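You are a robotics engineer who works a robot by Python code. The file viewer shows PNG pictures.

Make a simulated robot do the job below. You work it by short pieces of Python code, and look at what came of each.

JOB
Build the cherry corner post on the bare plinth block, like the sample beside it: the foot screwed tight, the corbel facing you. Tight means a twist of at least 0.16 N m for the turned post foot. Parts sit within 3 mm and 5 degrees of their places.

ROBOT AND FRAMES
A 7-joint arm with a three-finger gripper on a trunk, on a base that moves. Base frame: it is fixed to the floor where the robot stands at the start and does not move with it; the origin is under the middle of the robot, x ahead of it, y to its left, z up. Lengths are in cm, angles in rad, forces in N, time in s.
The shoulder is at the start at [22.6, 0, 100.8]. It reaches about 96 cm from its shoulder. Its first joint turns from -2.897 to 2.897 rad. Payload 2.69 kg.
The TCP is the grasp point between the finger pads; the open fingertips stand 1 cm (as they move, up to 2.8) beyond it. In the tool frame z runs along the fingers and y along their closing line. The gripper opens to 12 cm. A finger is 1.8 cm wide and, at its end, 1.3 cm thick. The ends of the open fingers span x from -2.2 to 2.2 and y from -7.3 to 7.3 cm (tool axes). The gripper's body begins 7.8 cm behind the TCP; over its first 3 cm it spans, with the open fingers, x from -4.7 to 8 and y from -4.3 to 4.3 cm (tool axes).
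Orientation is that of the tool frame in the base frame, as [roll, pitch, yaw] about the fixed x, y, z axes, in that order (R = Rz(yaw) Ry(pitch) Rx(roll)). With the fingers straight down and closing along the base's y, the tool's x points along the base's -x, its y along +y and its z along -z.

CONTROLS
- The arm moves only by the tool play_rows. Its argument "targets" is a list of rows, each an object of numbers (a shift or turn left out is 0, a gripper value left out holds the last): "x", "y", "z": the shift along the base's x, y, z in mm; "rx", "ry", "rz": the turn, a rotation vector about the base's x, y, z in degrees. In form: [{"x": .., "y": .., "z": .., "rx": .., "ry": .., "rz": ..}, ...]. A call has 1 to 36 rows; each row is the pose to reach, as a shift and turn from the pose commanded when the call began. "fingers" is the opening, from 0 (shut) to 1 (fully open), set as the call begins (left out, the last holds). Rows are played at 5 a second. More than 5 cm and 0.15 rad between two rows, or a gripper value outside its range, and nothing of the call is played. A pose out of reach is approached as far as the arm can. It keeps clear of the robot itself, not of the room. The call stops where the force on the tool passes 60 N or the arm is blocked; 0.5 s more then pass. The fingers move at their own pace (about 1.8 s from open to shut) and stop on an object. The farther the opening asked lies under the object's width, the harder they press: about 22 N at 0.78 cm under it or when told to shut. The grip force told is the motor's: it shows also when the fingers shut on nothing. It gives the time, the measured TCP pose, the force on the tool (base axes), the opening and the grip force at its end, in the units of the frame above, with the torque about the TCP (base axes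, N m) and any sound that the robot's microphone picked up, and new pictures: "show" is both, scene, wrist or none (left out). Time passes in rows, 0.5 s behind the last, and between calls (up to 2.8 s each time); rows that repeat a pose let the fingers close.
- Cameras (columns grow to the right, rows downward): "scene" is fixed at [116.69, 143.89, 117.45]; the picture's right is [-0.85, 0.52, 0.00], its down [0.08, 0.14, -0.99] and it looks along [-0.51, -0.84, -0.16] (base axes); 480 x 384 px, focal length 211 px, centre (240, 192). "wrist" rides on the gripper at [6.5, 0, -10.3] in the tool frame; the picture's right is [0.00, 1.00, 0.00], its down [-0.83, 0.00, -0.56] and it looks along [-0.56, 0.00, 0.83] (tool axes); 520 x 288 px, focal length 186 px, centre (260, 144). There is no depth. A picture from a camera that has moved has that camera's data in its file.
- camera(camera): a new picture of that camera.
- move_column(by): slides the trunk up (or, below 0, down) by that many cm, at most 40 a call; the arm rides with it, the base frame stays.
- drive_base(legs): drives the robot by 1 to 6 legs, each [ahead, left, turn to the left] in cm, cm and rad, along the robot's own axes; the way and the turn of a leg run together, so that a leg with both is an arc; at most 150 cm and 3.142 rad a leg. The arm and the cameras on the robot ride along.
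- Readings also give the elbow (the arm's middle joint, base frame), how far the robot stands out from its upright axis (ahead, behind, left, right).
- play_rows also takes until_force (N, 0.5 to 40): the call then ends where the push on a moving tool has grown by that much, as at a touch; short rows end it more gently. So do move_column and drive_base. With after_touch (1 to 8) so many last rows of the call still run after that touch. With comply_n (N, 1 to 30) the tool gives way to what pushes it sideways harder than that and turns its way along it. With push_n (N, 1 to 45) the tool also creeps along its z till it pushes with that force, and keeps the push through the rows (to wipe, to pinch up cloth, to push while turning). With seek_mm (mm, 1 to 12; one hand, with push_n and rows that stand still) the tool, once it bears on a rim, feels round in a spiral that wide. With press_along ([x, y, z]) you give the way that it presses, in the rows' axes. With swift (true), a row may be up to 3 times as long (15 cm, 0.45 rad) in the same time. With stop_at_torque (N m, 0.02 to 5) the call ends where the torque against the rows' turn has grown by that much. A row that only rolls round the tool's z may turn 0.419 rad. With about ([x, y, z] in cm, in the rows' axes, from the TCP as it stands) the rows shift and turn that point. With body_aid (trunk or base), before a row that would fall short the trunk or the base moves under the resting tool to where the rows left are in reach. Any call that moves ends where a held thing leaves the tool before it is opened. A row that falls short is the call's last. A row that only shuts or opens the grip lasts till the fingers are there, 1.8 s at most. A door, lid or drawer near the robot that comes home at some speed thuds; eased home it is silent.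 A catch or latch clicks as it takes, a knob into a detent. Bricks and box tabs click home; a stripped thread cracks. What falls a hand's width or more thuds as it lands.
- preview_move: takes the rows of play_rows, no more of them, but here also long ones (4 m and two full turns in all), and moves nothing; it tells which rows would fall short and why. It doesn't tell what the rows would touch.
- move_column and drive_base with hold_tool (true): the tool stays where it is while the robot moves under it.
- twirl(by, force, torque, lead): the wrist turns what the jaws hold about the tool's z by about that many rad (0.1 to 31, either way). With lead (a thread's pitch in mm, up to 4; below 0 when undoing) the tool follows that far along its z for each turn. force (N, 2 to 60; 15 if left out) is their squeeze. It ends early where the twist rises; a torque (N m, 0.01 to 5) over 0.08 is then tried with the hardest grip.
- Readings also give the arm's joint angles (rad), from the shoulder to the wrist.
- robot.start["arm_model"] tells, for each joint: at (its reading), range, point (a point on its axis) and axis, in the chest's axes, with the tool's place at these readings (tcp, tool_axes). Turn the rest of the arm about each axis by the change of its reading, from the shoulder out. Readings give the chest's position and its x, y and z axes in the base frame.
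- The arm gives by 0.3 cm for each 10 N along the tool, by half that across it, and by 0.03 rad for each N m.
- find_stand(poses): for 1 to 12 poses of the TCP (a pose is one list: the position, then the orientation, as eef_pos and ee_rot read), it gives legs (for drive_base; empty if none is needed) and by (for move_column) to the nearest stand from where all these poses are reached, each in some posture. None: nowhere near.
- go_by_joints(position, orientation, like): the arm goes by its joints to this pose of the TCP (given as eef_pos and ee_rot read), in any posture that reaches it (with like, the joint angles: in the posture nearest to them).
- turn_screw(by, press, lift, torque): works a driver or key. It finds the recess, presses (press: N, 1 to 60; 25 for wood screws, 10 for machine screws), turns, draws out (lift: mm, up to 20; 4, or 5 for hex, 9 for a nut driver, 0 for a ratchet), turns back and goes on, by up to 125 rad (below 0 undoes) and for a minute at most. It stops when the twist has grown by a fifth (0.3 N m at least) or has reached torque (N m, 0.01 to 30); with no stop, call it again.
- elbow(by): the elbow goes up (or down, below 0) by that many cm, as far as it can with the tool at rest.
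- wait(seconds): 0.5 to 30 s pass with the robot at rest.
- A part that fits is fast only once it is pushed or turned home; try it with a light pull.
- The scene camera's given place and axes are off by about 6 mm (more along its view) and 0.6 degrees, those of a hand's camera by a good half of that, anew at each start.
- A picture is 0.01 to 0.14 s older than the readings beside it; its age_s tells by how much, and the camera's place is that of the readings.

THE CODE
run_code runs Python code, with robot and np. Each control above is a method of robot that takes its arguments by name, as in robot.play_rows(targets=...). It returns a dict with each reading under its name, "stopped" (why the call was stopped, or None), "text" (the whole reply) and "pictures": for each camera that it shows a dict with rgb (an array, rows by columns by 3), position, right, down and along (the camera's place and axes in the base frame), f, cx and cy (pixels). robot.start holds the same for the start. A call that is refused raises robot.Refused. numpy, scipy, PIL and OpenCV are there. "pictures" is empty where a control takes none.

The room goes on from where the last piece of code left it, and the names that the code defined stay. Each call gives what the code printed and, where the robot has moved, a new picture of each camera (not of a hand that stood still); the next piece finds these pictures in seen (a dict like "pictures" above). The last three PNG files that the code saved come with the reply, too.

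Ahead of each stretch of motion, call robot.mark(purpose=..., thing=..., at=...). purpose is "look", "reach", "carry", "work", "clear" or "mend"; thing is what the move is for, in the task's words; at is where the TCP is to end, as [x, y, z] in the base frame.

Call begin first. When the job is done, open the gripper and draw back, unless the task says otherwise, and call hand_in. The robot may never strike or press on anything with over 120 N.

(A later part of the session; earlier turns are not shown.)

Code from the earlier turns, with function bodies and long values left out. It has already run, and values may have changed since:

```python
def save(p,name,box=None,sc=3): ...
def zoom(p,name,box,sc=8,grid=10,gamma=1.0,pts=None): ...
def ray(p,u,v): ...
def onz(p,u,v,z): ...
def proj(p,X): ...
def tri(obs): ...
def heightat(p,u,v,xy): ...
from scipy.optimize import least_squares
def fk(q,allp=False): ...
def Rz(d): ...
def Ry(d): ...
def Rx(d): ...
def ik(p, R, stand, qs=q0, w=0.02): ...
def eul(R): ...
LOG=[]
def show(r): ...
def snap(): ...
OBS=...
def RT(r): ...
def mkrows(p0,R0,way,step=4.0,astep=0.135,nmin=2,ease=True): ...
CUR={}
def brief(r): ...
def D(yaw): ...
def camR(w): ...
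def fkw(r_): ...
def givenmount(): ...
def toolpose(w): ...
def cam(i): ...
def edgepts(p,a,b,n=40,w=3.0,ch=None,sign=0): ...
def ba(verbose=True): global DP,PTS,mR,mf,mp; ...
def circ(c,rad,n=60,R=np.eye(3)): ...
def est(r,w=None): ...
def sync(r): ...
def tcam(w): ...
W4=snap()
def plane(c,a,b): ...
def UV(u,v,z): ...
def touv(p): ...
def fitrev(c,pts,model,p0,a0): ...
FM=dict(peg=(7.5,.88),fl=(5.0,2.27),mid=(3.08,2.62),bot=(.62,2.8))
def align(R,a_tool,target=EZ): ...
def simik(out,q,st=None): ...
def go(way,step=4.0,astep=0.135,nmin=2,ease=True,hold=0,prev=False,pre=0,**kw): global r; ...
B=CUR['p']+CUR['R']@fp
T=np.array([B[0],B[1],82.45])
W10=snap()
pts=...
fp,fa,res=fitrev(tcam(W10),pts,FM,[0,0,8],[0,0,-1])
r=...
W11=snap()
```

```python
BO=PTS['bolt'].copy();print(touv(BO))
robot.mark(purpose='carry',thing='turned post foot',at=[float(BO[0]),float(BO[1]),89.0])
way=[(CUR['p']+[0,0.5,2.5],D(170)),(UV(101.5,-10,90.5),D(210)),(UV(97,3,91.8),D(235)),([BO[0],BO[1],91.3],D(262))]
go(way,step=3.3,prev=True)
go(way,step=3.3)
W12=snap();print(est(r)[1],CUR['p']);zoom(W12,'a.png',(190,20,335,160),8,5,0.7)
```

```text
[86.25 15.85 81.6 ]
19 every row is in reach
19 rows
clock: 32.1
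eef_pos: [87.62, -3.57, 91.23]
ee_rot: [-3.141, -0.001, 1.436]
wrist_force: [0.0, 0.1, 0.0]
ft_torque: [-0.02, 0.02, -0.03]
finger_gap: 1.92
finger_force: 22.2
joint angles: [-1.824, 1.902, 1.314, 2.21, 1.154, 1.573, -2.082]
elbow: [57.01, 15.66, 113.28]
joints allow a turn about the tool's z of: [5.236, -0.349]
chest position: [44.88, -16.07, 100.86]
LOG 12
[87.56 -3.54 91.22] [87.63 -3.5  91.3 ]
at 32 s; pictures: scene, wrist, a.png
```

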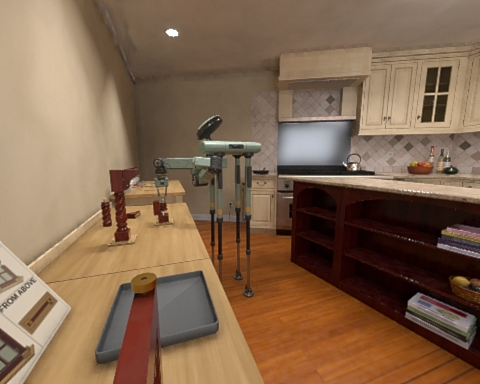

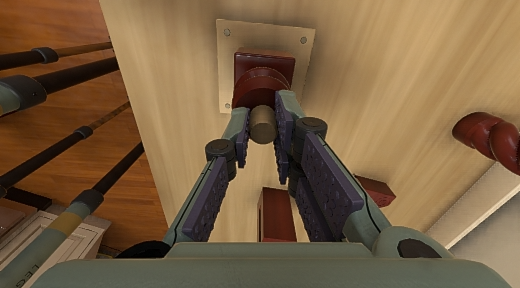

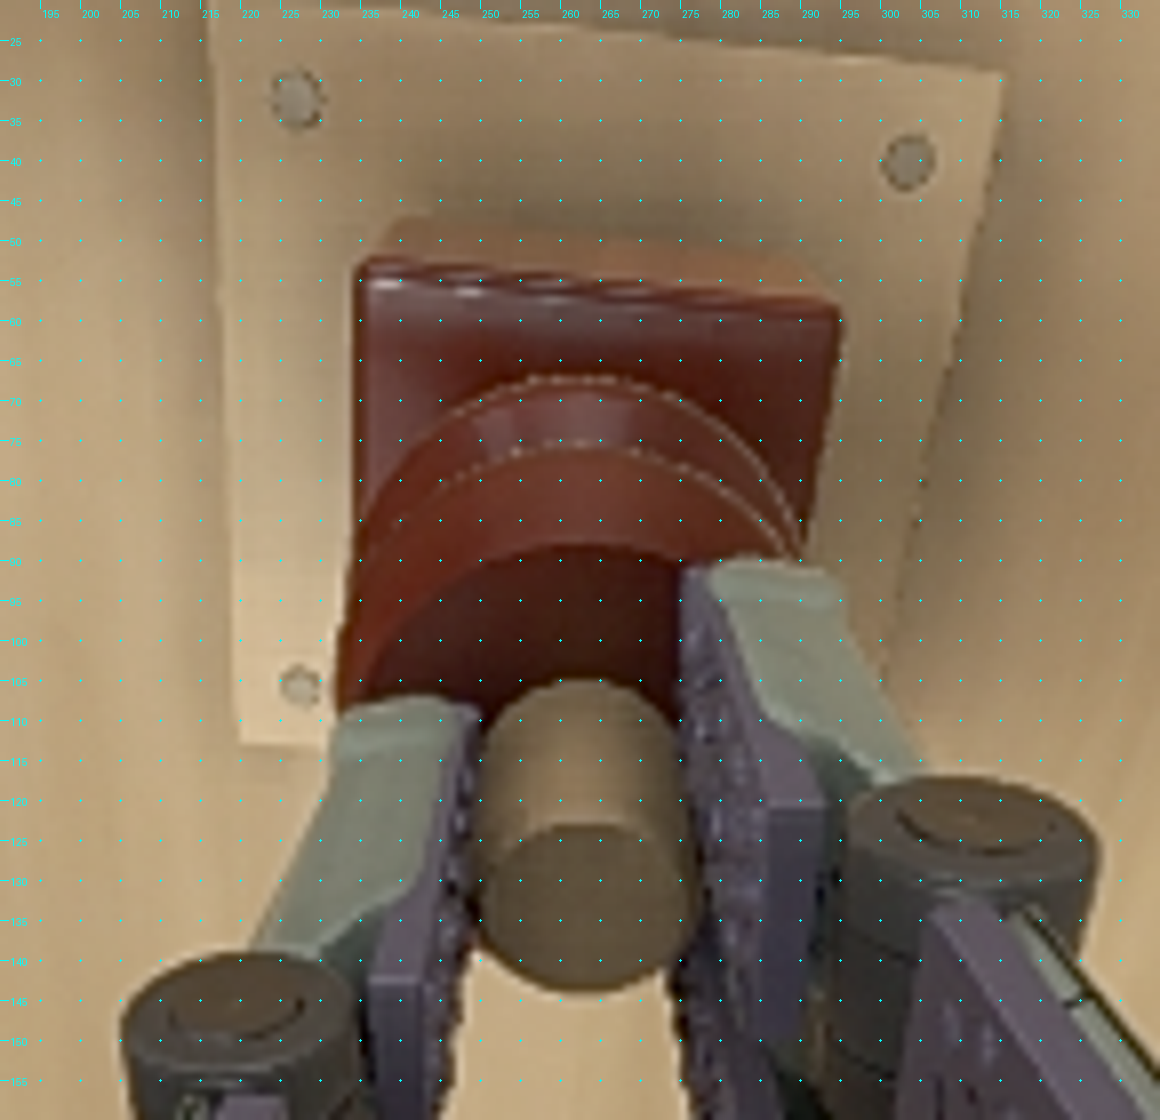

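```python
OBS['scr_nl'][12]=(227.1,32.4);OBS['scr_fl'][12]=(303.6,40.2);OBS['scr_nr'][12]=(227.6,105.8)
OBS['footpeg'].pop(3)
ba()
cen=(PTS['scr_nl']+PTS['scr_fl']+PTS['scr_nr']+PTS['scr_fr'])/4;print(cen)
c12=cam(12);zs=cen[2]
A=[onz(c12,*OBS[k][12],zs) for k in('scr_nl','scr_fl','scr_nr')];print(A,np.linalg.norm(A[0]-A[1]),np.linalg.norm(A[0]-A[2]),'centre',(A[1]+A[2])/2,'yaw',np.degrees(np.arctan2(*(A[1]-A[0])[1::-1])))
pts={'peg':[(262.7,122.7),(262.7,144.2),(249.7,133.5),(275.7,133.5)],'fl':[(262.3,87.7),(240,96.8),(234.5,106),(275,90.3)],'bot':[(262,67.4),(240,77),(284,78.3),(234.2,87)],'mid':[(231.7,106),(262,75.7),(240,84.5),(284,84)]}
fp,fa,res=fitrev(c12,pts,FM,[87.6,-3.5,83],[0,0,1]);print(fp,fa,res)
fp,fa,res=fitrev(tcam(W12),pts,FM,[0,0,8],[0,0,-1]);print(fp,fa)
```

```text
mount [  6.28  -0.24 -10.08] dR [-0.16  0.18 -0.08] f 186.24 sd [0.05 0.02 0.12] [0.07 0.08 0.06] pad [4.62 0.89 1.   0.06 0.26] [2.41 1.  ] rms 0.44
  scr_fr [91.21 -9.16 75.15]
  scr_fl [93.33  0.04 75.1 ]
  scr_nr [82.11 -7.09 75.15]
  scr_nl [84.16  2.07 75.09]
  blk_fr [90.07 -7.36 80.06]
  blk_fl [91.51 -1.11 79.97]
  bolt [87.68 -3.55 81.57]
  footpeg [ 88.92 -59.64  81.51]
  head_nl [ 84.96 -25.62  84.82]
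  head_fl [ 90.17 -27.5   84.8 ]
  head_nr [ 83.1  -30.8   84.91]
  slot_l [ 85.58 -27.52  84.89]
  slot_r [ 84.83 -29.72  84.79]
  corb_tip [109.74 -27.75  77.71]
  corb_root [103.31 -24.75  77.72]
  sscr_nr [107.77  15.83  75.12]
  head_fr [ 88.24 -32.71  84.89]
  headb_fr [ 88.28 -32.77  74.13]
  headb_nr [ 83.12 -30.79  74.  ]
  corb_bot0 [ 98.9  -34.18  74.13]
  corb_bot1 [ 98.82 -34.3   77.83]
[87.7  -3.54 75.12]
[array([84.18,  2.07, 75.12]), array([93.33,  0.05, 75.12]), array([82.15, -7.08, 75.12])] 9.371893060891196 9.380238103806395 centre [87.74 -3.51 75.12] yaw -12.442943904690965
[87.6  -3.48 83.1 ] [0. 0. 1.] [-0.08 -0.03 -0.02 -0.02  0.01  0.03  0.    0.01 -0.02 -0.01 -0.05 -0.01
 -0.03  0.03  0.03  0.05]
[0.02 0.01 8.1 ] [ 0.  0. -1.]
at 32 s; pictures: none, as the robot has not moved
```

```python
AXY=CUR['p'][:2]+[0.11,-0.03]
go([([*AXY,90.3],D(262)),([*AXY,88.0],D(262))],step=0.25,ease=False,until_force=3)
W13=snap();print(est(r)[1],CUR['p']);zoom(W13,'a.png',(190,20,335,160),6,5,0.7)
```

```text
14 rows
clock: 34.0
eef_pos: [87.87, -3.53, 89.93]
ee_rot: [-3.141, -0.001, 1.436]
wrist_force: [-1.0, 0.1, 0.3]
ft_torque: [0.01, 0.0, -0.01]
finger_gap: 1.92
finger_force: 21.5
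joint angles: [-1.817, 1.894, 1.346, 2.218, 1.182, 1.552, -2.087]
elbow: [57.23, 15.57, 112.64]
joints allow a turn about the tool's z of: [5.236, -0.349]
chest position: [44.87, -16.06, 100.86]
stopped in row 7: the force on the tool changed by as much as was asked; the commanded pose now lies on the row's line, as far along as the tool got
LOG 13
[87.73 -3.52 89.98] [87.73 -3.52 89.98]
at 34 s; pictures: scene, wrist, a.png
```

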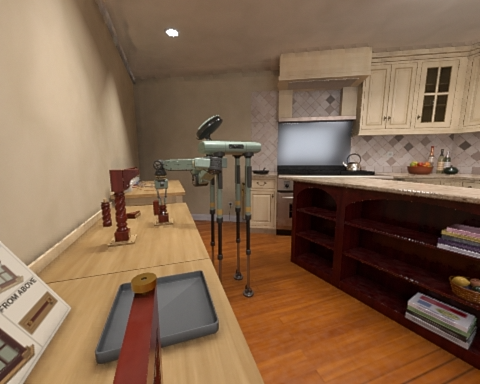

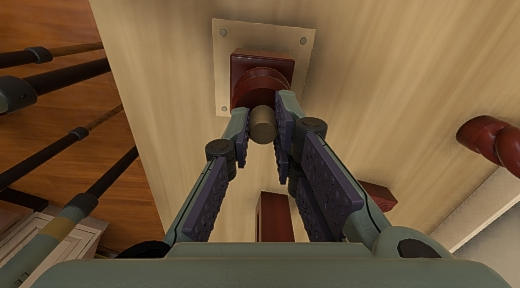

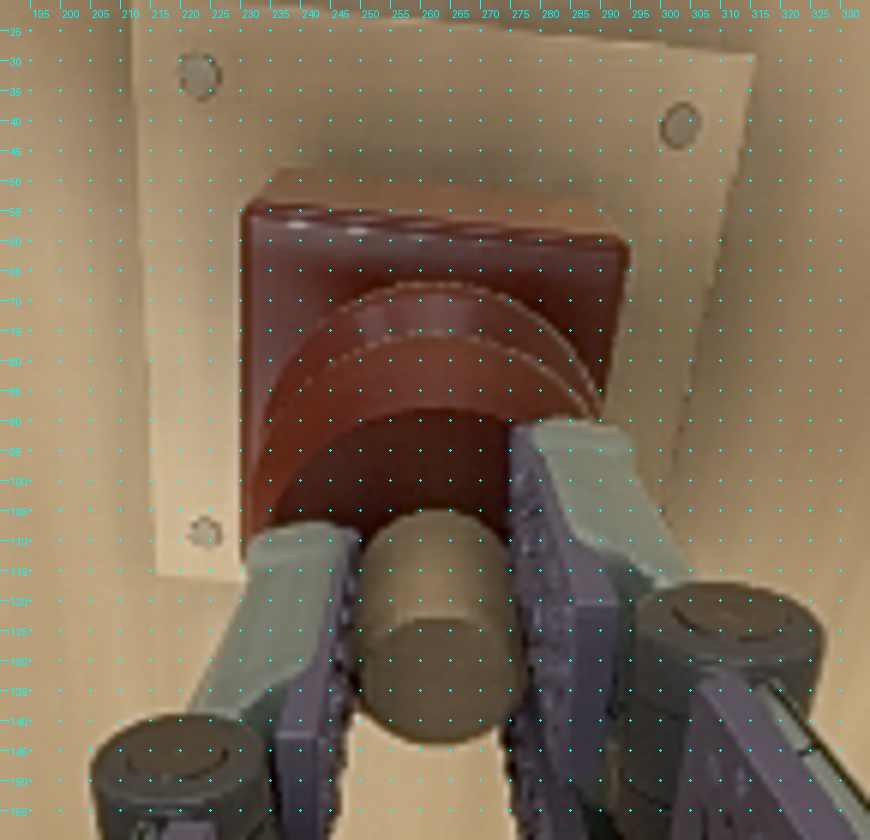

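```python
robot.mark(purpose='work',thing='turned post foot',at=[87.73,-3.52,88.1])
r=robot.play_rows(targets=[{}]*3,push_n=8,seek_mm=3);print(brief(r));sync(r)
W14=snap();print(est(r)[1]);zoom(W14,'a.png',(190,20,335,160),6,5,0.7)
```

```text
clock: 39.3
eef_pos: [87.45, -3.46, 88.87]
ee_rot: [3.14, 0.0, 1.434]
wrist_force: [-0.1, -0.4, 0.9]
mean force: [0.33, 0.09, 5.54]
ft_torque: [0.04, -0.04, 0.04]
finger_gap: 1.88
finger_force: 22.0
joint angles: [-1.826, 1.881, 1.368, 2.234, 1.203, 1.531, -2.089]
elbow: [56.91, 16.11, 112.79]
joints allow a turn about the tool's z of: [5.236, -0.524]
the tool went since the first touch: [-0.16, 0.11, -1.1]
chest position: [44.87, -16.07, 100.85]
stopped in row 3: it sank and bears again, or is held from two sides; the commanded pose is now the measured one
LOG 14
[87.54 -3.4  88.89]
at 39 s; pictures: scene, wrist, a.png
```

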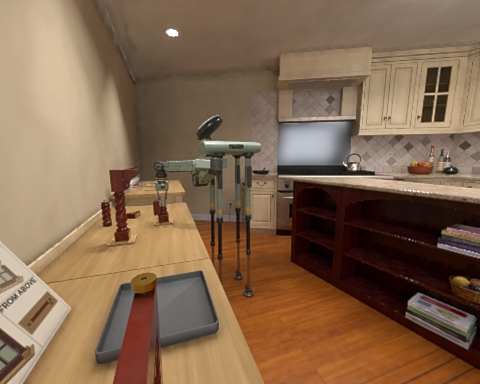

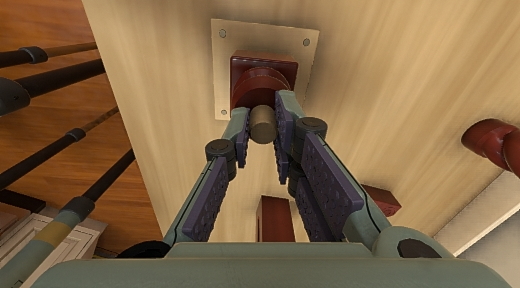

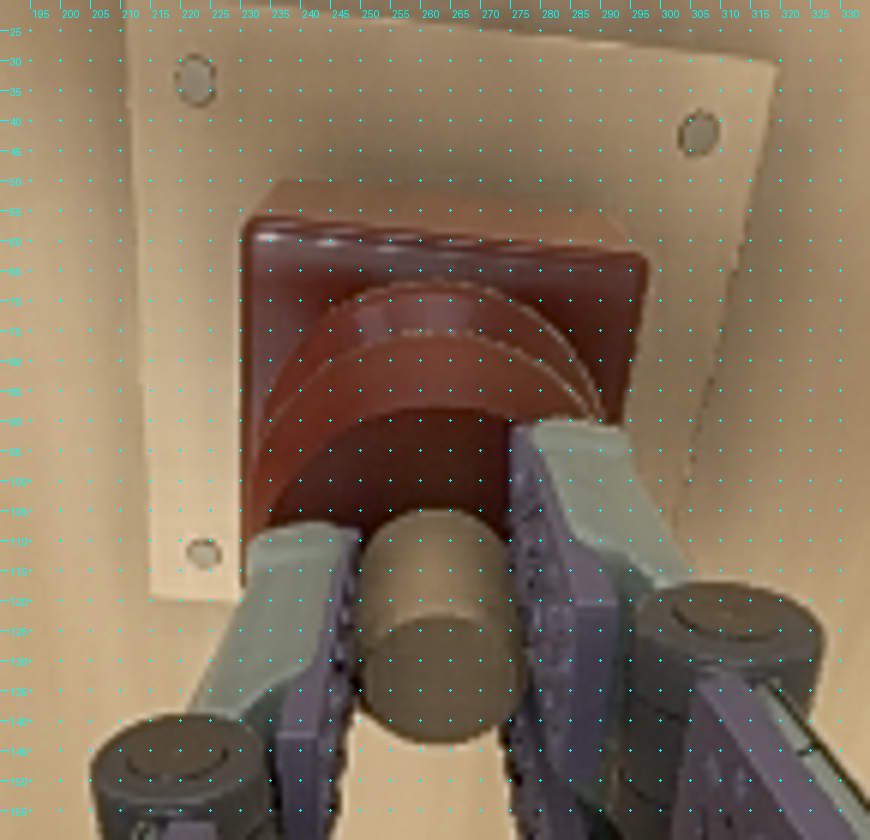

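```python
z0=CUR['p'].copy()
r=robot.play_rows(targets=[{'rz':-float(a)} for a in np.linspace(0,285,16)[1:]],push_n=5,stop_at_torque=0.18);print(brief(r));sync(r)
W15=snap();print(z0,est(r)[1]);zoom(W15,'a.png',(190,20,335,160),6,5,0.7)
```

```text
clock: 42.7
eef_pos: [87.67, -3.44, 88.71]
ee_rot: [-3.141, -0.001, 2.748]
wrist_force: [-0.4, -3.1, 2.9]
ft_torque: [-0.01, 0.06, 0.07]
finger_gap: 1.88
finger_force: 22.0
joint angles: [-1.677, 1.429, 1.148, 2.234, 1.417, 1.99, 2.758]
elbow: [61.95, 17.34, 97.08]
joints allow a turn about the tool's z of: [0.175, -5.411]
chest position: [44.85, -16.08, 100.87]
LOG 15
[87.54 -3.4  88.89] [87.55 -3.48 88.78]
at 43 s; pictures: scene, wrist, a.png
```

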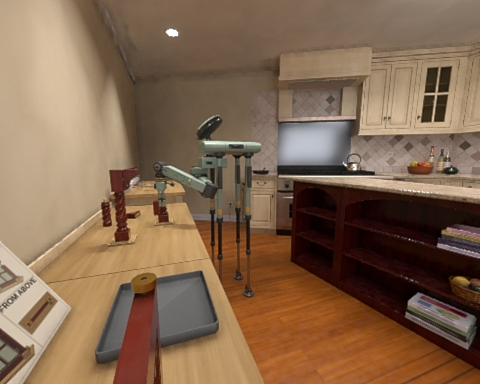

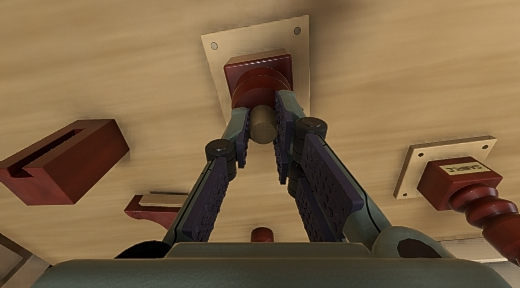

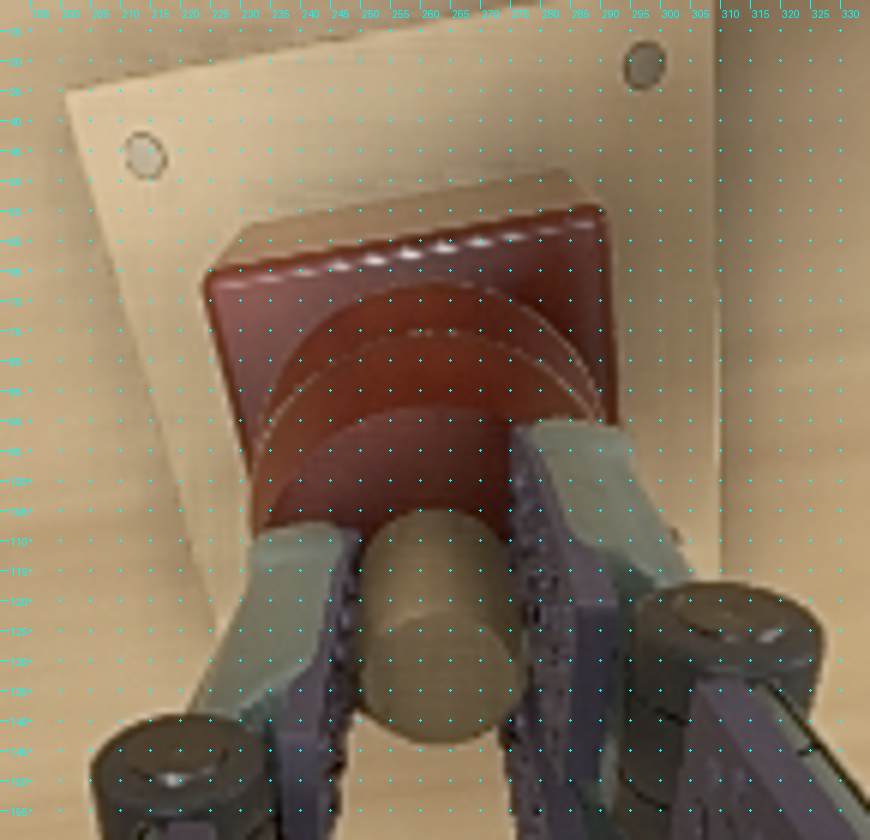

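```python
OBS['scr_nl'][14]=(222.6,33.2);OBS['scr_fl'][14]=(306.4,42.1);OBS['scr_nr'][14]=(223.9,112.2)
OBS['scr_nl'][13]=(223.4,32.6);OBS['scr_fl'][13]=(303.4,40.9);OBS['scr_nr'][13]=(224.2,108.9)
OBS['scr_nr'][15]=(214.2,45.9);OBS['scr_nl'][15]=(297.4,30.9)
ba(False)
cen=(PTS['scr_nl']+PTS['scr_fl']+PTS['scr_nr']+PTS['scr_fr'])/4;print(cen,PTS['bolt'],PTS['blk_fr'])
pts={'peg':[(263.2,121.8),(263.2,143.9),(250.3,133),(276,133)],'fl':[(262,87.3),(240,96),(233.7,106),(275,90)],'bot':[(260.8,67.1),(240,75.8),(284,79.3),(233,87)],'mid':[(231.2,106),(261.5,75.2),(240,83.6),(284,84.3)]}
print(fitrev(cam(15),pts,FM,[87.6,-3.5,81],[0,0,1])[:2])
zoom(W15,'a.png',(385,125,520,270),7,0,0.7)
zoom(LOG[-1][2],'b.png',(145,190,185,230),20,5,0.8)
```

```text
mount [  6.26  -0.25 -10.07] dR [-0.19  0.22 -0.14] f 186.03 sd [0.05 0.02 0.12] [0.07 0.08 0.06] pad [4.62 0.89 1.   0.06 0.25] [2.4  0.99] rms 0.5
[87.6  -3.47 75.13] [87.62 -3.5  81.57] [90.01 -7.31 80.04]
(array([87.41, -3.56, 80.67]), array([0.  , 0.02, 1.  ]))
at 43 s; pictures: a.png, b.png
```

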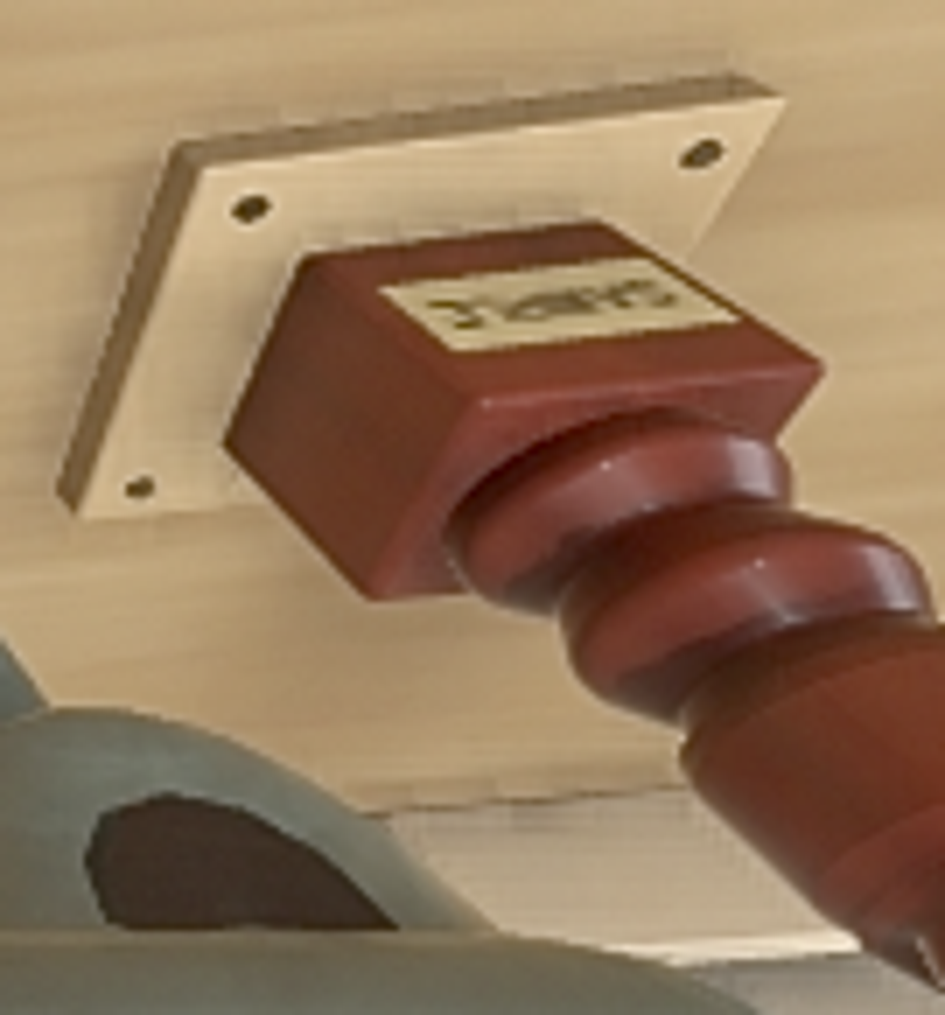

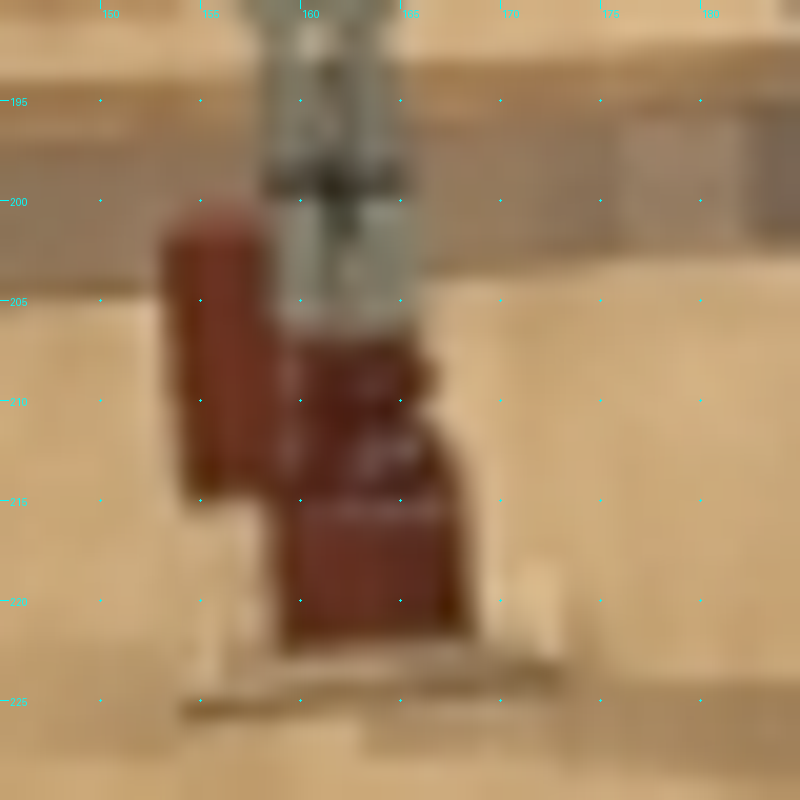

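```python
r=robot.twirl(by=12.6,force=22,torque=0.25,lead=1.5);print(brief(r));sync(r)
W16=snap();print(est(r)[1]);zoom(W16,'a.png',(190,15,335,160),7,5,0.7)
```

```text
clock: 74.5
eef_pos: [87.67, -3.32, 88.33]
ee_rot: [-3.134, 0.0, -0.434]
wrist_force: [0.8, -0.2, 0.3]
mean force: [-0.28, 0.05, -0.16]
ft_torque: [-0.01, -0.03, 0.03]
finger_gap: 2.91
finger_force: 0.0
joint angles: [-1.791, 1.752, 1.323, 2.241, 1.283, 1.649, -0.269]
elbow: [58.29, 17.15, 108.21]
chest position: [44.87, -16.06, 100.87]
fingers rolled: 12.601
strokes: 6
LOG 16
[87.69 -3.42 88.46]
at 75 s; pictures: scene, wrist, a.png
```

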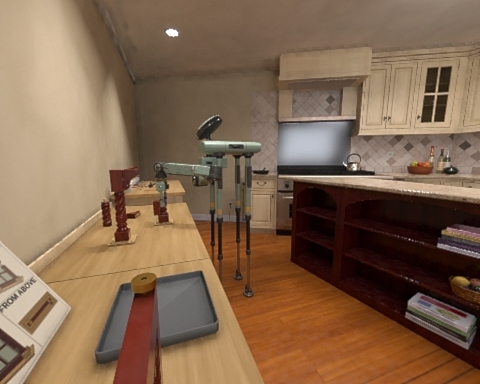

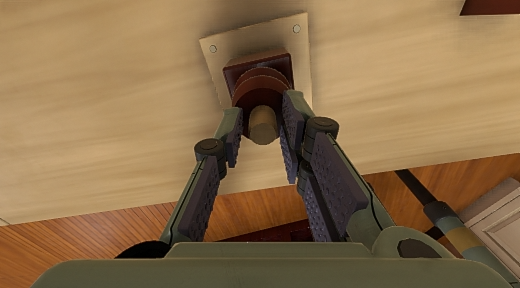

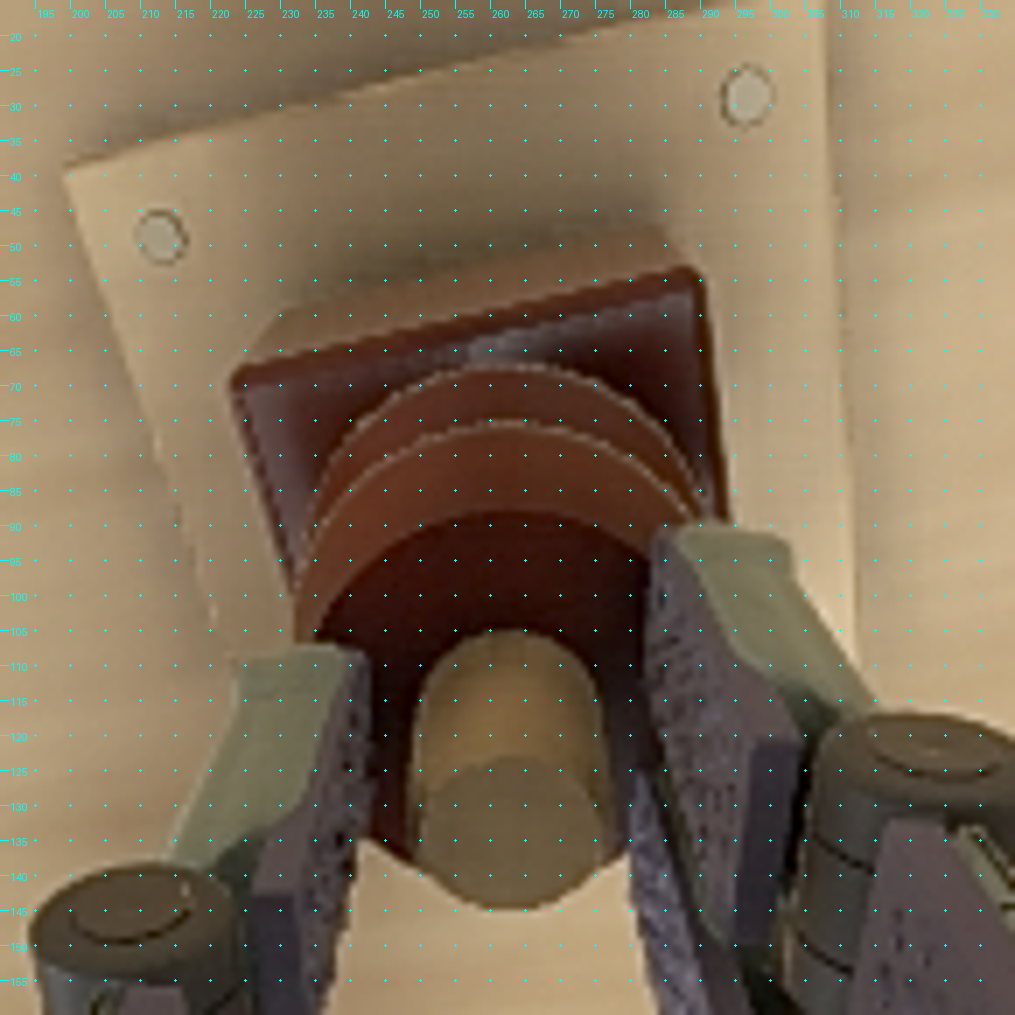

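```python
OBS['scr_fl'][16]=(213.2,48.9);OBS['scr_fr'][16]=(296.6,28.6)
r=robot.twirl(by=19,force=22,torque=0.25,lead=1.3);print(brief(r));sync(r)
W17=snap();print(est(r)[1]);zoom(W17,'a.png',(190,0,335,160),7,5,0.7)
```

```text
clock: 97.0
eef_pos: [87.72, -3.46, 88.22]
ee_rot: [-3.13, 0.008, -0.547]
wrist_force: [0.1, 0.4, -0.2]
mean force: [0.35, 0.47, 0.31]
ft_torque: [0.0, 0.01, 0.0]
finger_gap: 2.91
finger_force: 0.0
joint angles: [-1.789, 1.766, 1.335, 2.241, 1.281, 1.639, -0.159]
elbow: [58.05, 17.01, 108.51]
chest position: [44.87, -16.06, 100.87]
fingers rolled: 7.243
strokes: 5
stopped: it turns too hard, or the strokes slip, at about 0.22 N m
LOG 17
[87.65 -3.48 88.23]
at 97 s; pictures: scene, wrist, a.png
```

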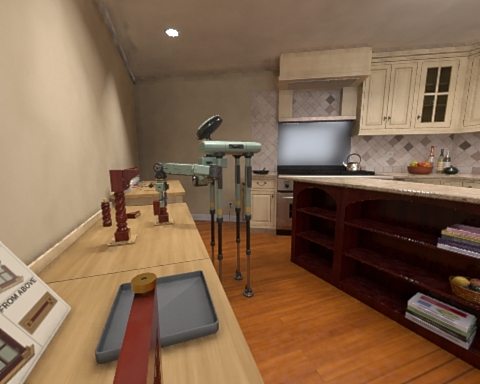

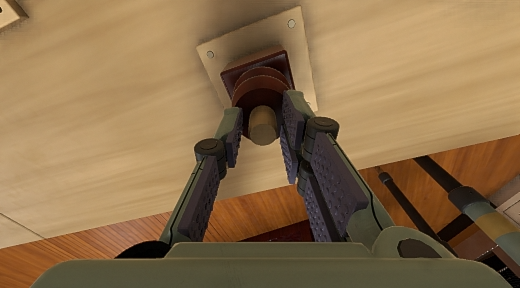

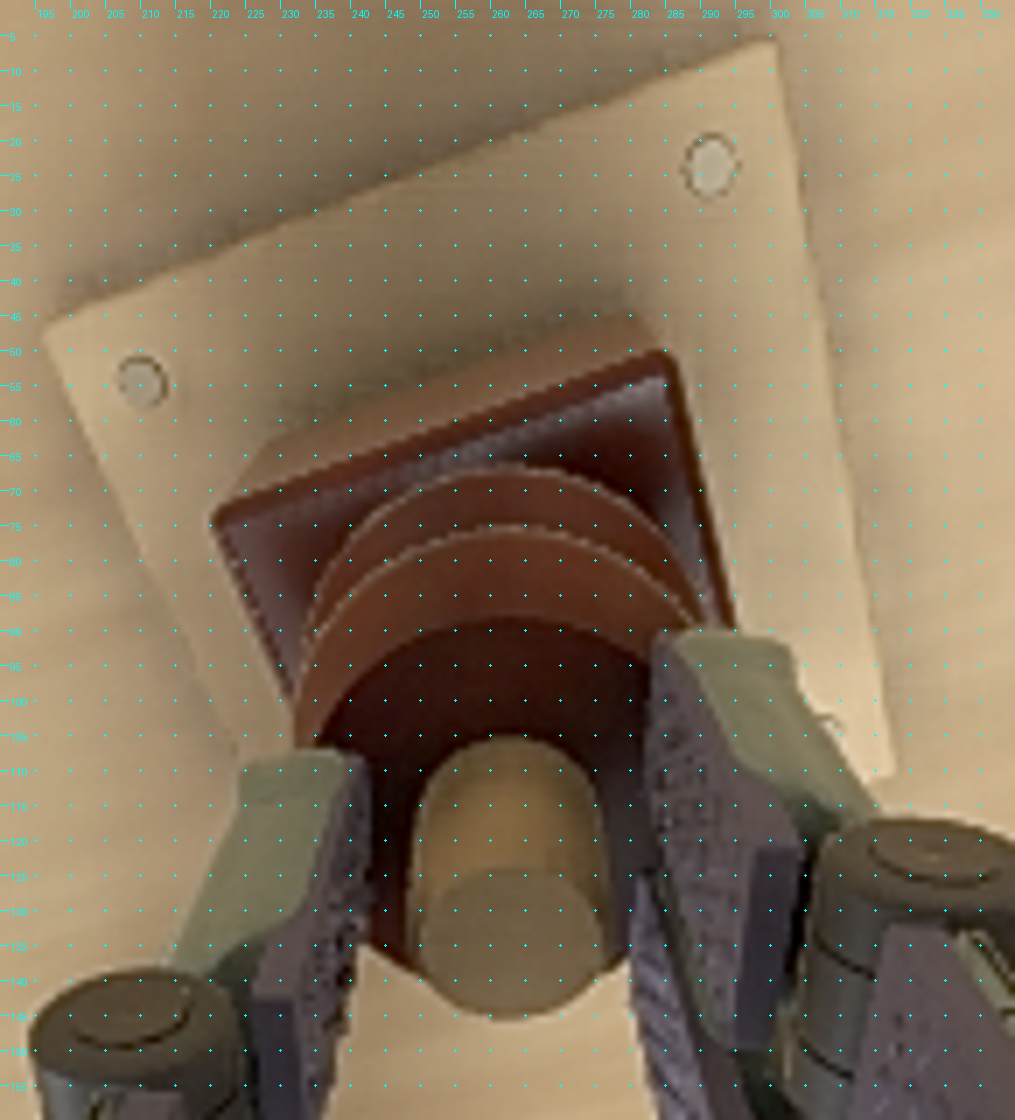

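```python
OBS['scr_fl'][17]=(210.3,54.5);OBS['scr_fr'][17]=(291.6,23.5)
r=robot.play_rows(targets=[{}]*4+[{'rz':-float(a)} for a in np.linspace(0,12,7)[1:]],fingers=0.0,stop_at_torque=0.28);print(brief(r))
print([robot.camera(camera='wrist').get('ft_torque') for i in range(3)])
sync(r)
```

```text
clock: 100.5
eef_pos: [87.71, -3.45, 88.22]
ee_rot: [-3.131, 0.009, -0.751]
wrist_force: [-0.2, 1.1, 0.7]
ft_torque: [-0.04, 0.01, 0.13]
finger_gap: 1.87
finger_force: 22.5
joint angles: [-1.784, 1.744, 1.325, 2.241, 1.292, 1.66, 0.04]
elbow: [58.29, 17.14, 108.02]
joints allow a turn about the tool's z of: [2.967, -1.571]
chest position: [44.87, -16.06, 100.87]
[None, None, None]
at 101 s; pictures: scene, wrist
```

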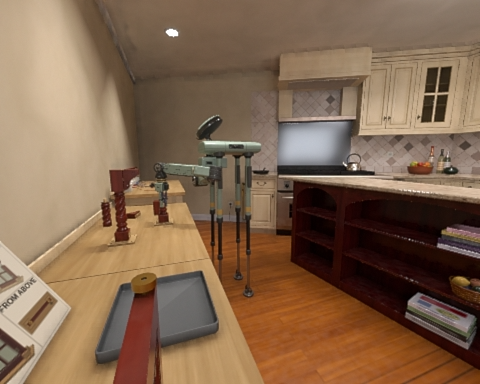

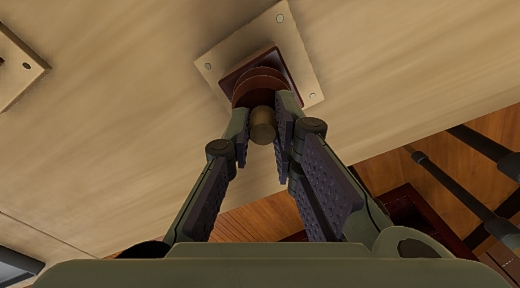

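```python
ba(False);cen=(PTS['scr_nl']+PTS['scr_fl']+PTS['scr_nr']+PTS['scr_fr'])/4;print(cen)
yaw=np.degrees(r['ee_rot'][2])+180
robot.mark(purpose='work',thing='turned post foot',at=[87.6,-3.47,84.6])
go([([87.62,-3.47,84.6],D(yaw+20))],pre=3,step=1.5,fingers=0.6)
r=robot.play_rows(targets=[{}],fingers=5.0/12);print(brief(r))
W18=snap();print(est(r)[1]);zoom(W18,'a.png',(170,20,355,200),5,10,0.7)
```

```text
mount [  6.26  -0.25 -10.06] dR [-0.18  0.21 -0.12] f 186.1 sd [0.05 0.02 0.12] [0.06 0.08 0.06] pad [4.61 0.89 1.   0.05 0.24] [2.39 0.99] rms 0.5
[87.62 -3.48 75.11]
7 rows
clock: 103.2
eef_pos: [87.55, -3.4, 84.46]
ee_rot: [-3.136, 0.003, -0.413]
wrist_force: [0.2, 1.6, -0.6]
ft_torque: [0.04, 0.01, -0.03]
finger_gap: 7.26
finger_force: 0.1
joint angles: [-1.796, 1.735, 1.428, 2.272, 1.358, 1.578, -0.297]
elbow: [58.09, 17.33, 106.98]
joints allow a turn about the tool's z of: [3.316, -2.094]
chest position: [44.87, -16.07, 100.87]
clock: 104.4
eef_pos: [87.56, -3.36, 84.45]
ee_rot: [-3.136, 0.003, -0.413]
wrist_force: [0.9, -0.4, -0.6]
mean force: [0.25, 0.45, 0.32]
ft_torque: [0.0, -0.01, -0.04]
finger_gap: 5.35
finger_force: 8.4
joint angles: [-1.796, 1.735, 1.428, 2.272, 1.36, 1.578, -0.295]
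elbow: [57.91, 17.28, 107.34]
joints allow a turn about the tool's z of: [3.316, -2.094]
chest position: [44.87, -16.06, 100.87]
LOG 18
[87.51 -3.38 84.46]
at 104 s; pictures: scene, wrist, a.png
```

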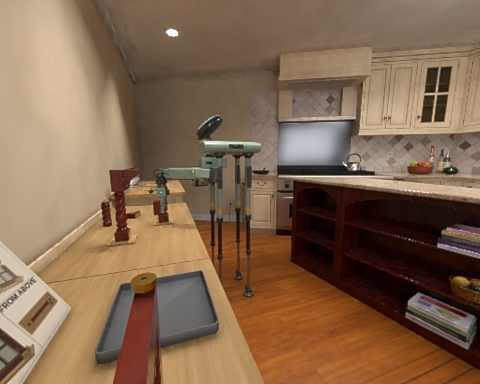

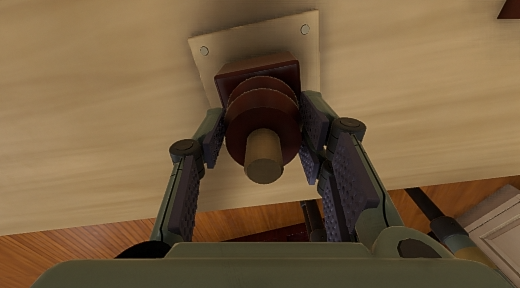

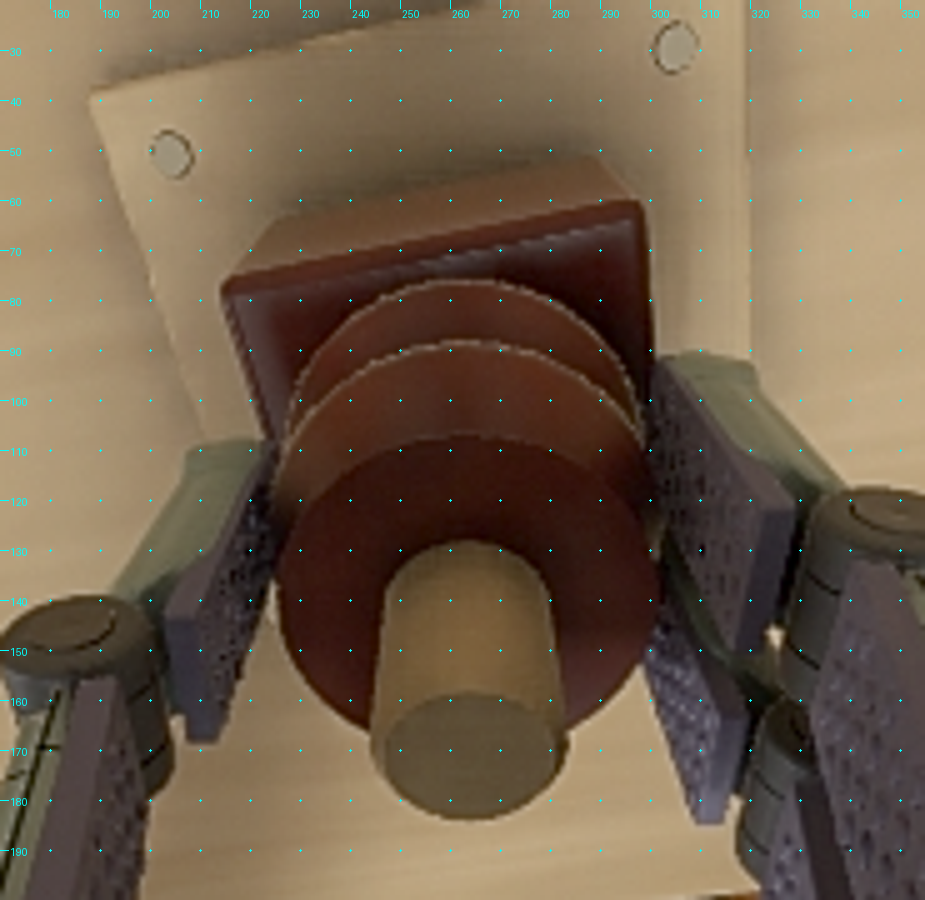

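```python
OBS['scr_fl'][18]=(204.4,50.9);OBS['scr_fr'][18]=(305.2,29.3)
r=robot.play_rows(targets=[{}]*2+[{'rz':-0.7*k} for k in range(1,35)],fingers=4.7/12,stop_at_torque=0.24);print(brief(r));sync(r)
```

```text
clock: 106.6
eef_pos: [87.51, -3.35, 84.35]
ee_rot: [-3.132, 0.005, -0.446]
wrist_force: [-0.1, 0.2, -0.1]
ft_torque: [0.01, 0.0, 0.03]
finger_gap: 5.35
finger_force: 12.8
joint angles: [-1.796, 1.733, 1.426, 2.272, 1.361, 1.581, -0.262]
elbow: [58.14, 17.14, 107.11]
joints allow a turn about the tool's z of: [3.316, -2.094]
chest position: [44.87, -16.07, 100.87]
stopped in row 7: the torque grew by the amount asked; the commanded pose is now the measured one
at 107 s; pictures: scene, wrist
```

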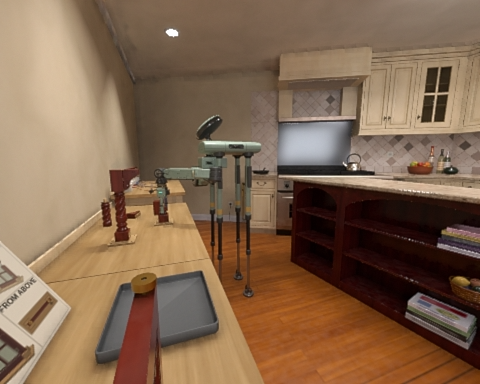

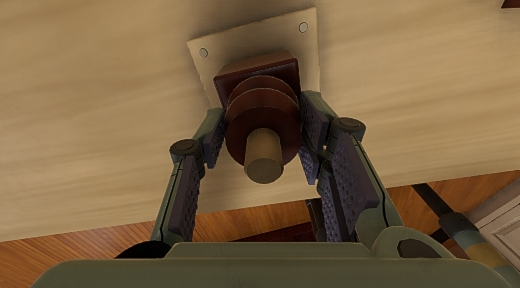

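```python
OBS['blk_fl'].update({12:(295.5,58.3),14:(298.3,62.2),16:(222.4,68),17:(219.6,72.9),18:(213.7,76)})
OBS['blk_fr'].update({16:(290.8,52.4),17:(286.3,49.3),18:(298.7,59.3)})
OBS['blk_nl']={12:(234.2,52),14:(230.2,55.7),15:(290.9,53.6)}
OBS['peg2']={17:(262.6,134.7),18:(264.2,171.2)}
ba();cen=(PTS['scr_nl']+PTS['scr_fl']+PTS['scr_nr']+PTS['scr_fr'])/4;print(cen)
pts={'peg':[(264.2,158.4),(264.2,183.9),(247,170),(281.3,170)],'fl':[(263.5,106.8),(225.9,138),(301.3,138),(244,165.3),(284,165.3)],'bot':[(262,76.1),(230,96),(295,96)],'mid':[(262.7,88.3),(230,104.7),(296,104.7)]}
print('foot',fitrev(cam(18),pts,FM,[87.6,-3.5,81],[0,0,1]))
# shaft: bottom rim in several views
rim=[(1,314.3,175),(1,318,169.6),(1,324.5,166.8),(1,331,169),(4,56,134.3),(4,70,139.5),(4,77.6,151),(12,452,130),(12,463,117),(12,477,111.5),(15,262,227.3),(0,219.5,236.9)]
P=np.array([onz(cam(i),u,v,74.15)[:2] for i,u,v in rim])
o=least_squares(lambda x:np.linalg.norm(P-x[:2],axis=1)-x[2],[121,-16.5,2.7]);print(o.x,o.fun);SH=o.x
c1=cam(1);print('top',heightat(c1,345.6,226.5,SH[:2]),'peg',heightat(c1,350.3,237.5,SH[:2]))
zt_=heightat(c1,345.6,226.5,SH[:2])[2];print(np.linalg.norm(onz(c1,334,228,zt_)-onz(c1,357.3,225,zt_)),np.linalg.norm(onz(c1,342.8,227.5,zt_)-onz(c1,350.6,226,zt_)))
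zoom(W4,'a.png',(0,120,90,220),9,10,0.7);zoom(W12,'b.png',(440,100,520,185),9,10,0.7)
```

```text
mount [  6.24  -0.25 -10.05] dR [-0.17  0.26 -0.12] f 186.14 sd [0.05 0.02 0.11] [0.06 0.08 0.05] pad [4.6  0.89 1.   0.04 0.23] [2.38 0.99] rms 0.52
  scr_fr [91.15 -9.1  75.05]
  scr_fl [93.22  0.08 75.09]
  scr_nr [81.98 -7.04 75.08]
  scr_nl [84.07  2.12 75.12]
  blk_fr [90.08 -7.34 79.96]
  blk_fl [91.48 -1.02 79.78]
  bolt [87.64 -3.51 81.51]
  footpeg [ 88.93 -59.61  81.45]
  head_nl [ 84.94 -25.6   84.76]
  head_fl [ 90.14 -27.48  84.74]
  head_nr [ 83.08 -30.79  84.86]
  slot_l [ 85.56 -27.5   84.84]
  slot_r [ 84.81 -29.71  84.73]
  corb_tip [109.74 -27.7   77.62]
  corb_root [103.3  -24.71  77.63]
  sscr_nr [107.7   15.88  75.07]
  head_fr [ 88.22 -32.7   84.84]
  headb_fr [ 88.26 -32.76  74.08]
  headb_nr [ 83.1  -30.78  73.95]
  corb_bot0 [ 98.89 -34.15  74.07]
  corb_bot1 [ 98.8  -34.28  77.76]
  blk_nl [85.13  0.39 79.73]
  peg2 [87.59 -3.47 87.63]
[87.61 -3.48 75.08]
foot (array([87.69, -3.48, 80.04]), array([-0.02,  0.  ,  1.  ]), array([-0.06,  0.01, -0.02, -0.04,  0.04, -0.01, -0.  , -0.05,  0.01,
       -0.07, -0.02, -0.04,  0.05,  0.05,  0.02]))
[120.56 -16.26   2.73] [-0.07 -0.15 -0.02 -0.27 -0.01  0.21  0.   -0.23  0.04  0.12  0.13  0.25]
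top [120.58 -16.33  89.86] peg [120.58 -16.32  92.21]
4.6784864565133235 1.5722860512720838
at 107 s; pictures: a.png, b.png
```

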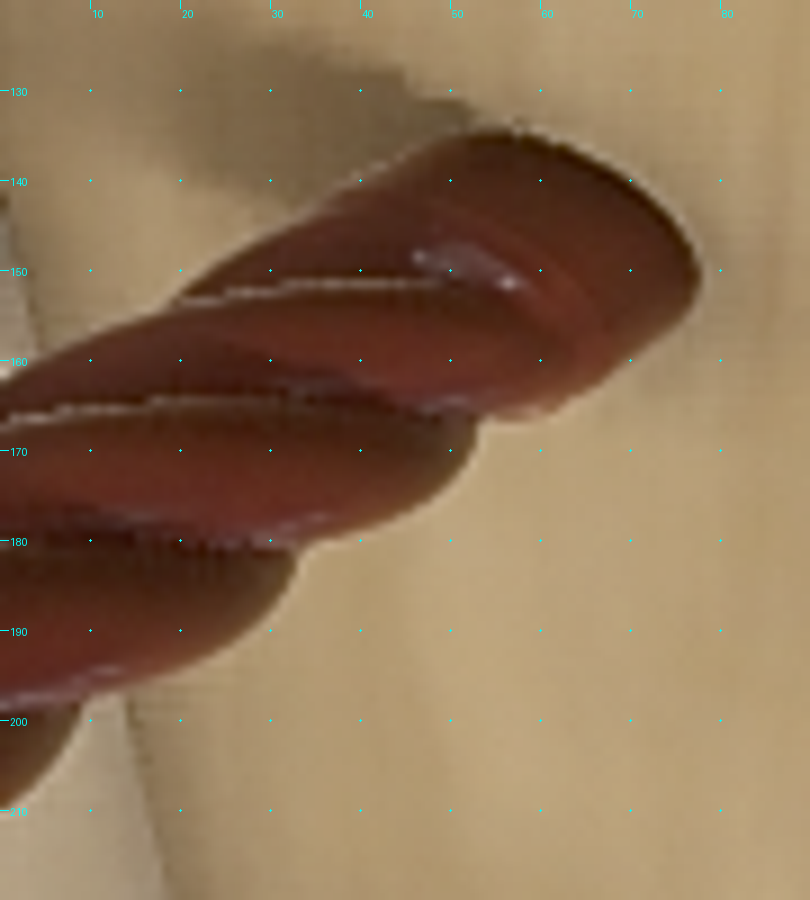

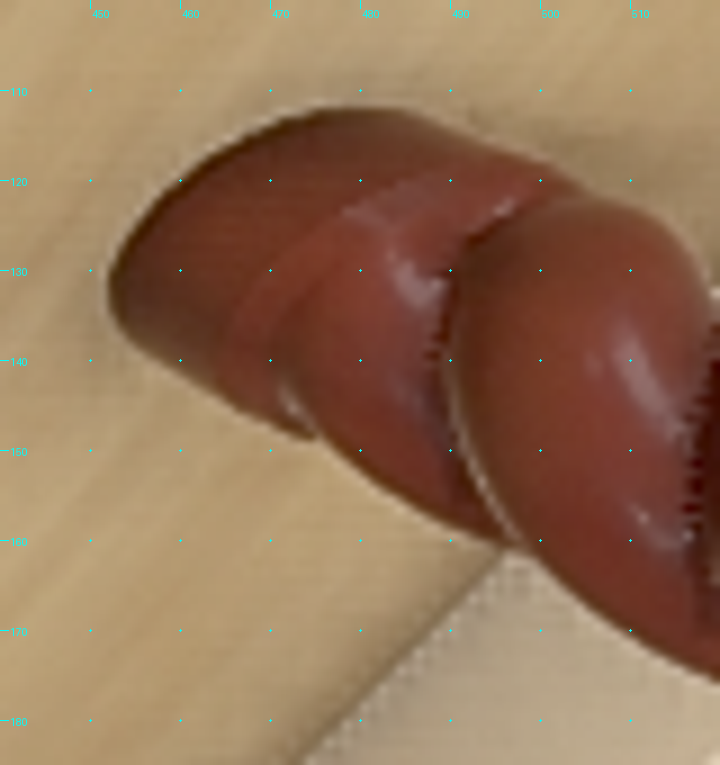

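```python
robot.mark(purpose='reach',thing='twisted shaft',at=[120.56,-16.28,92.8])
way=[([88.2,-3.6,92],D(153)),([104,-10,98.5],D(146)),([120.56,-16.28,97.5],D(140))]
out=go(way,prev=True);simik(out[-1:],np.array(r['joint angles']))
go(way,pre=1,fingers=0.55)
W19=snap();print(est(r)[1],CUR['p']);zoom(W19,'a.png',(220,30,305,135),10,5,0.7)
```

```text
13 every row is in reach
0.0 [-0.67  1.87  1.5   0.81  1.4   1.82  0.31] elbow [ 86.38  12.89 111.49] wrist [121.2   10.63 121.04]
14 rows
clock: 110.3
eef_pos: [120.39, -16.38, 97.61]
ee_rot: [3.136, 0.0, -0.697]
wrist_force: [0.4, -0.3, 0.1]
ft_torque: [0.01, 0.0, 0.02]
finger_gap: 6.6
finger_force: 0.1
joint angles: [-0.672, 1.89, 1.553, 0.806, 1.342, 1.803, 0.314]
elbow: [86.93, -6.5, 112.3]
joints allow a turn about the tool's z of: [2.618, -3.316]
chest position: [44.87, -16.05, 100.87]
LOG 19
[120.4  -16.43  97.65] [120.56 -16.28  97.5 ]
at 110 s; pictures: scene, wrist, a.png
```

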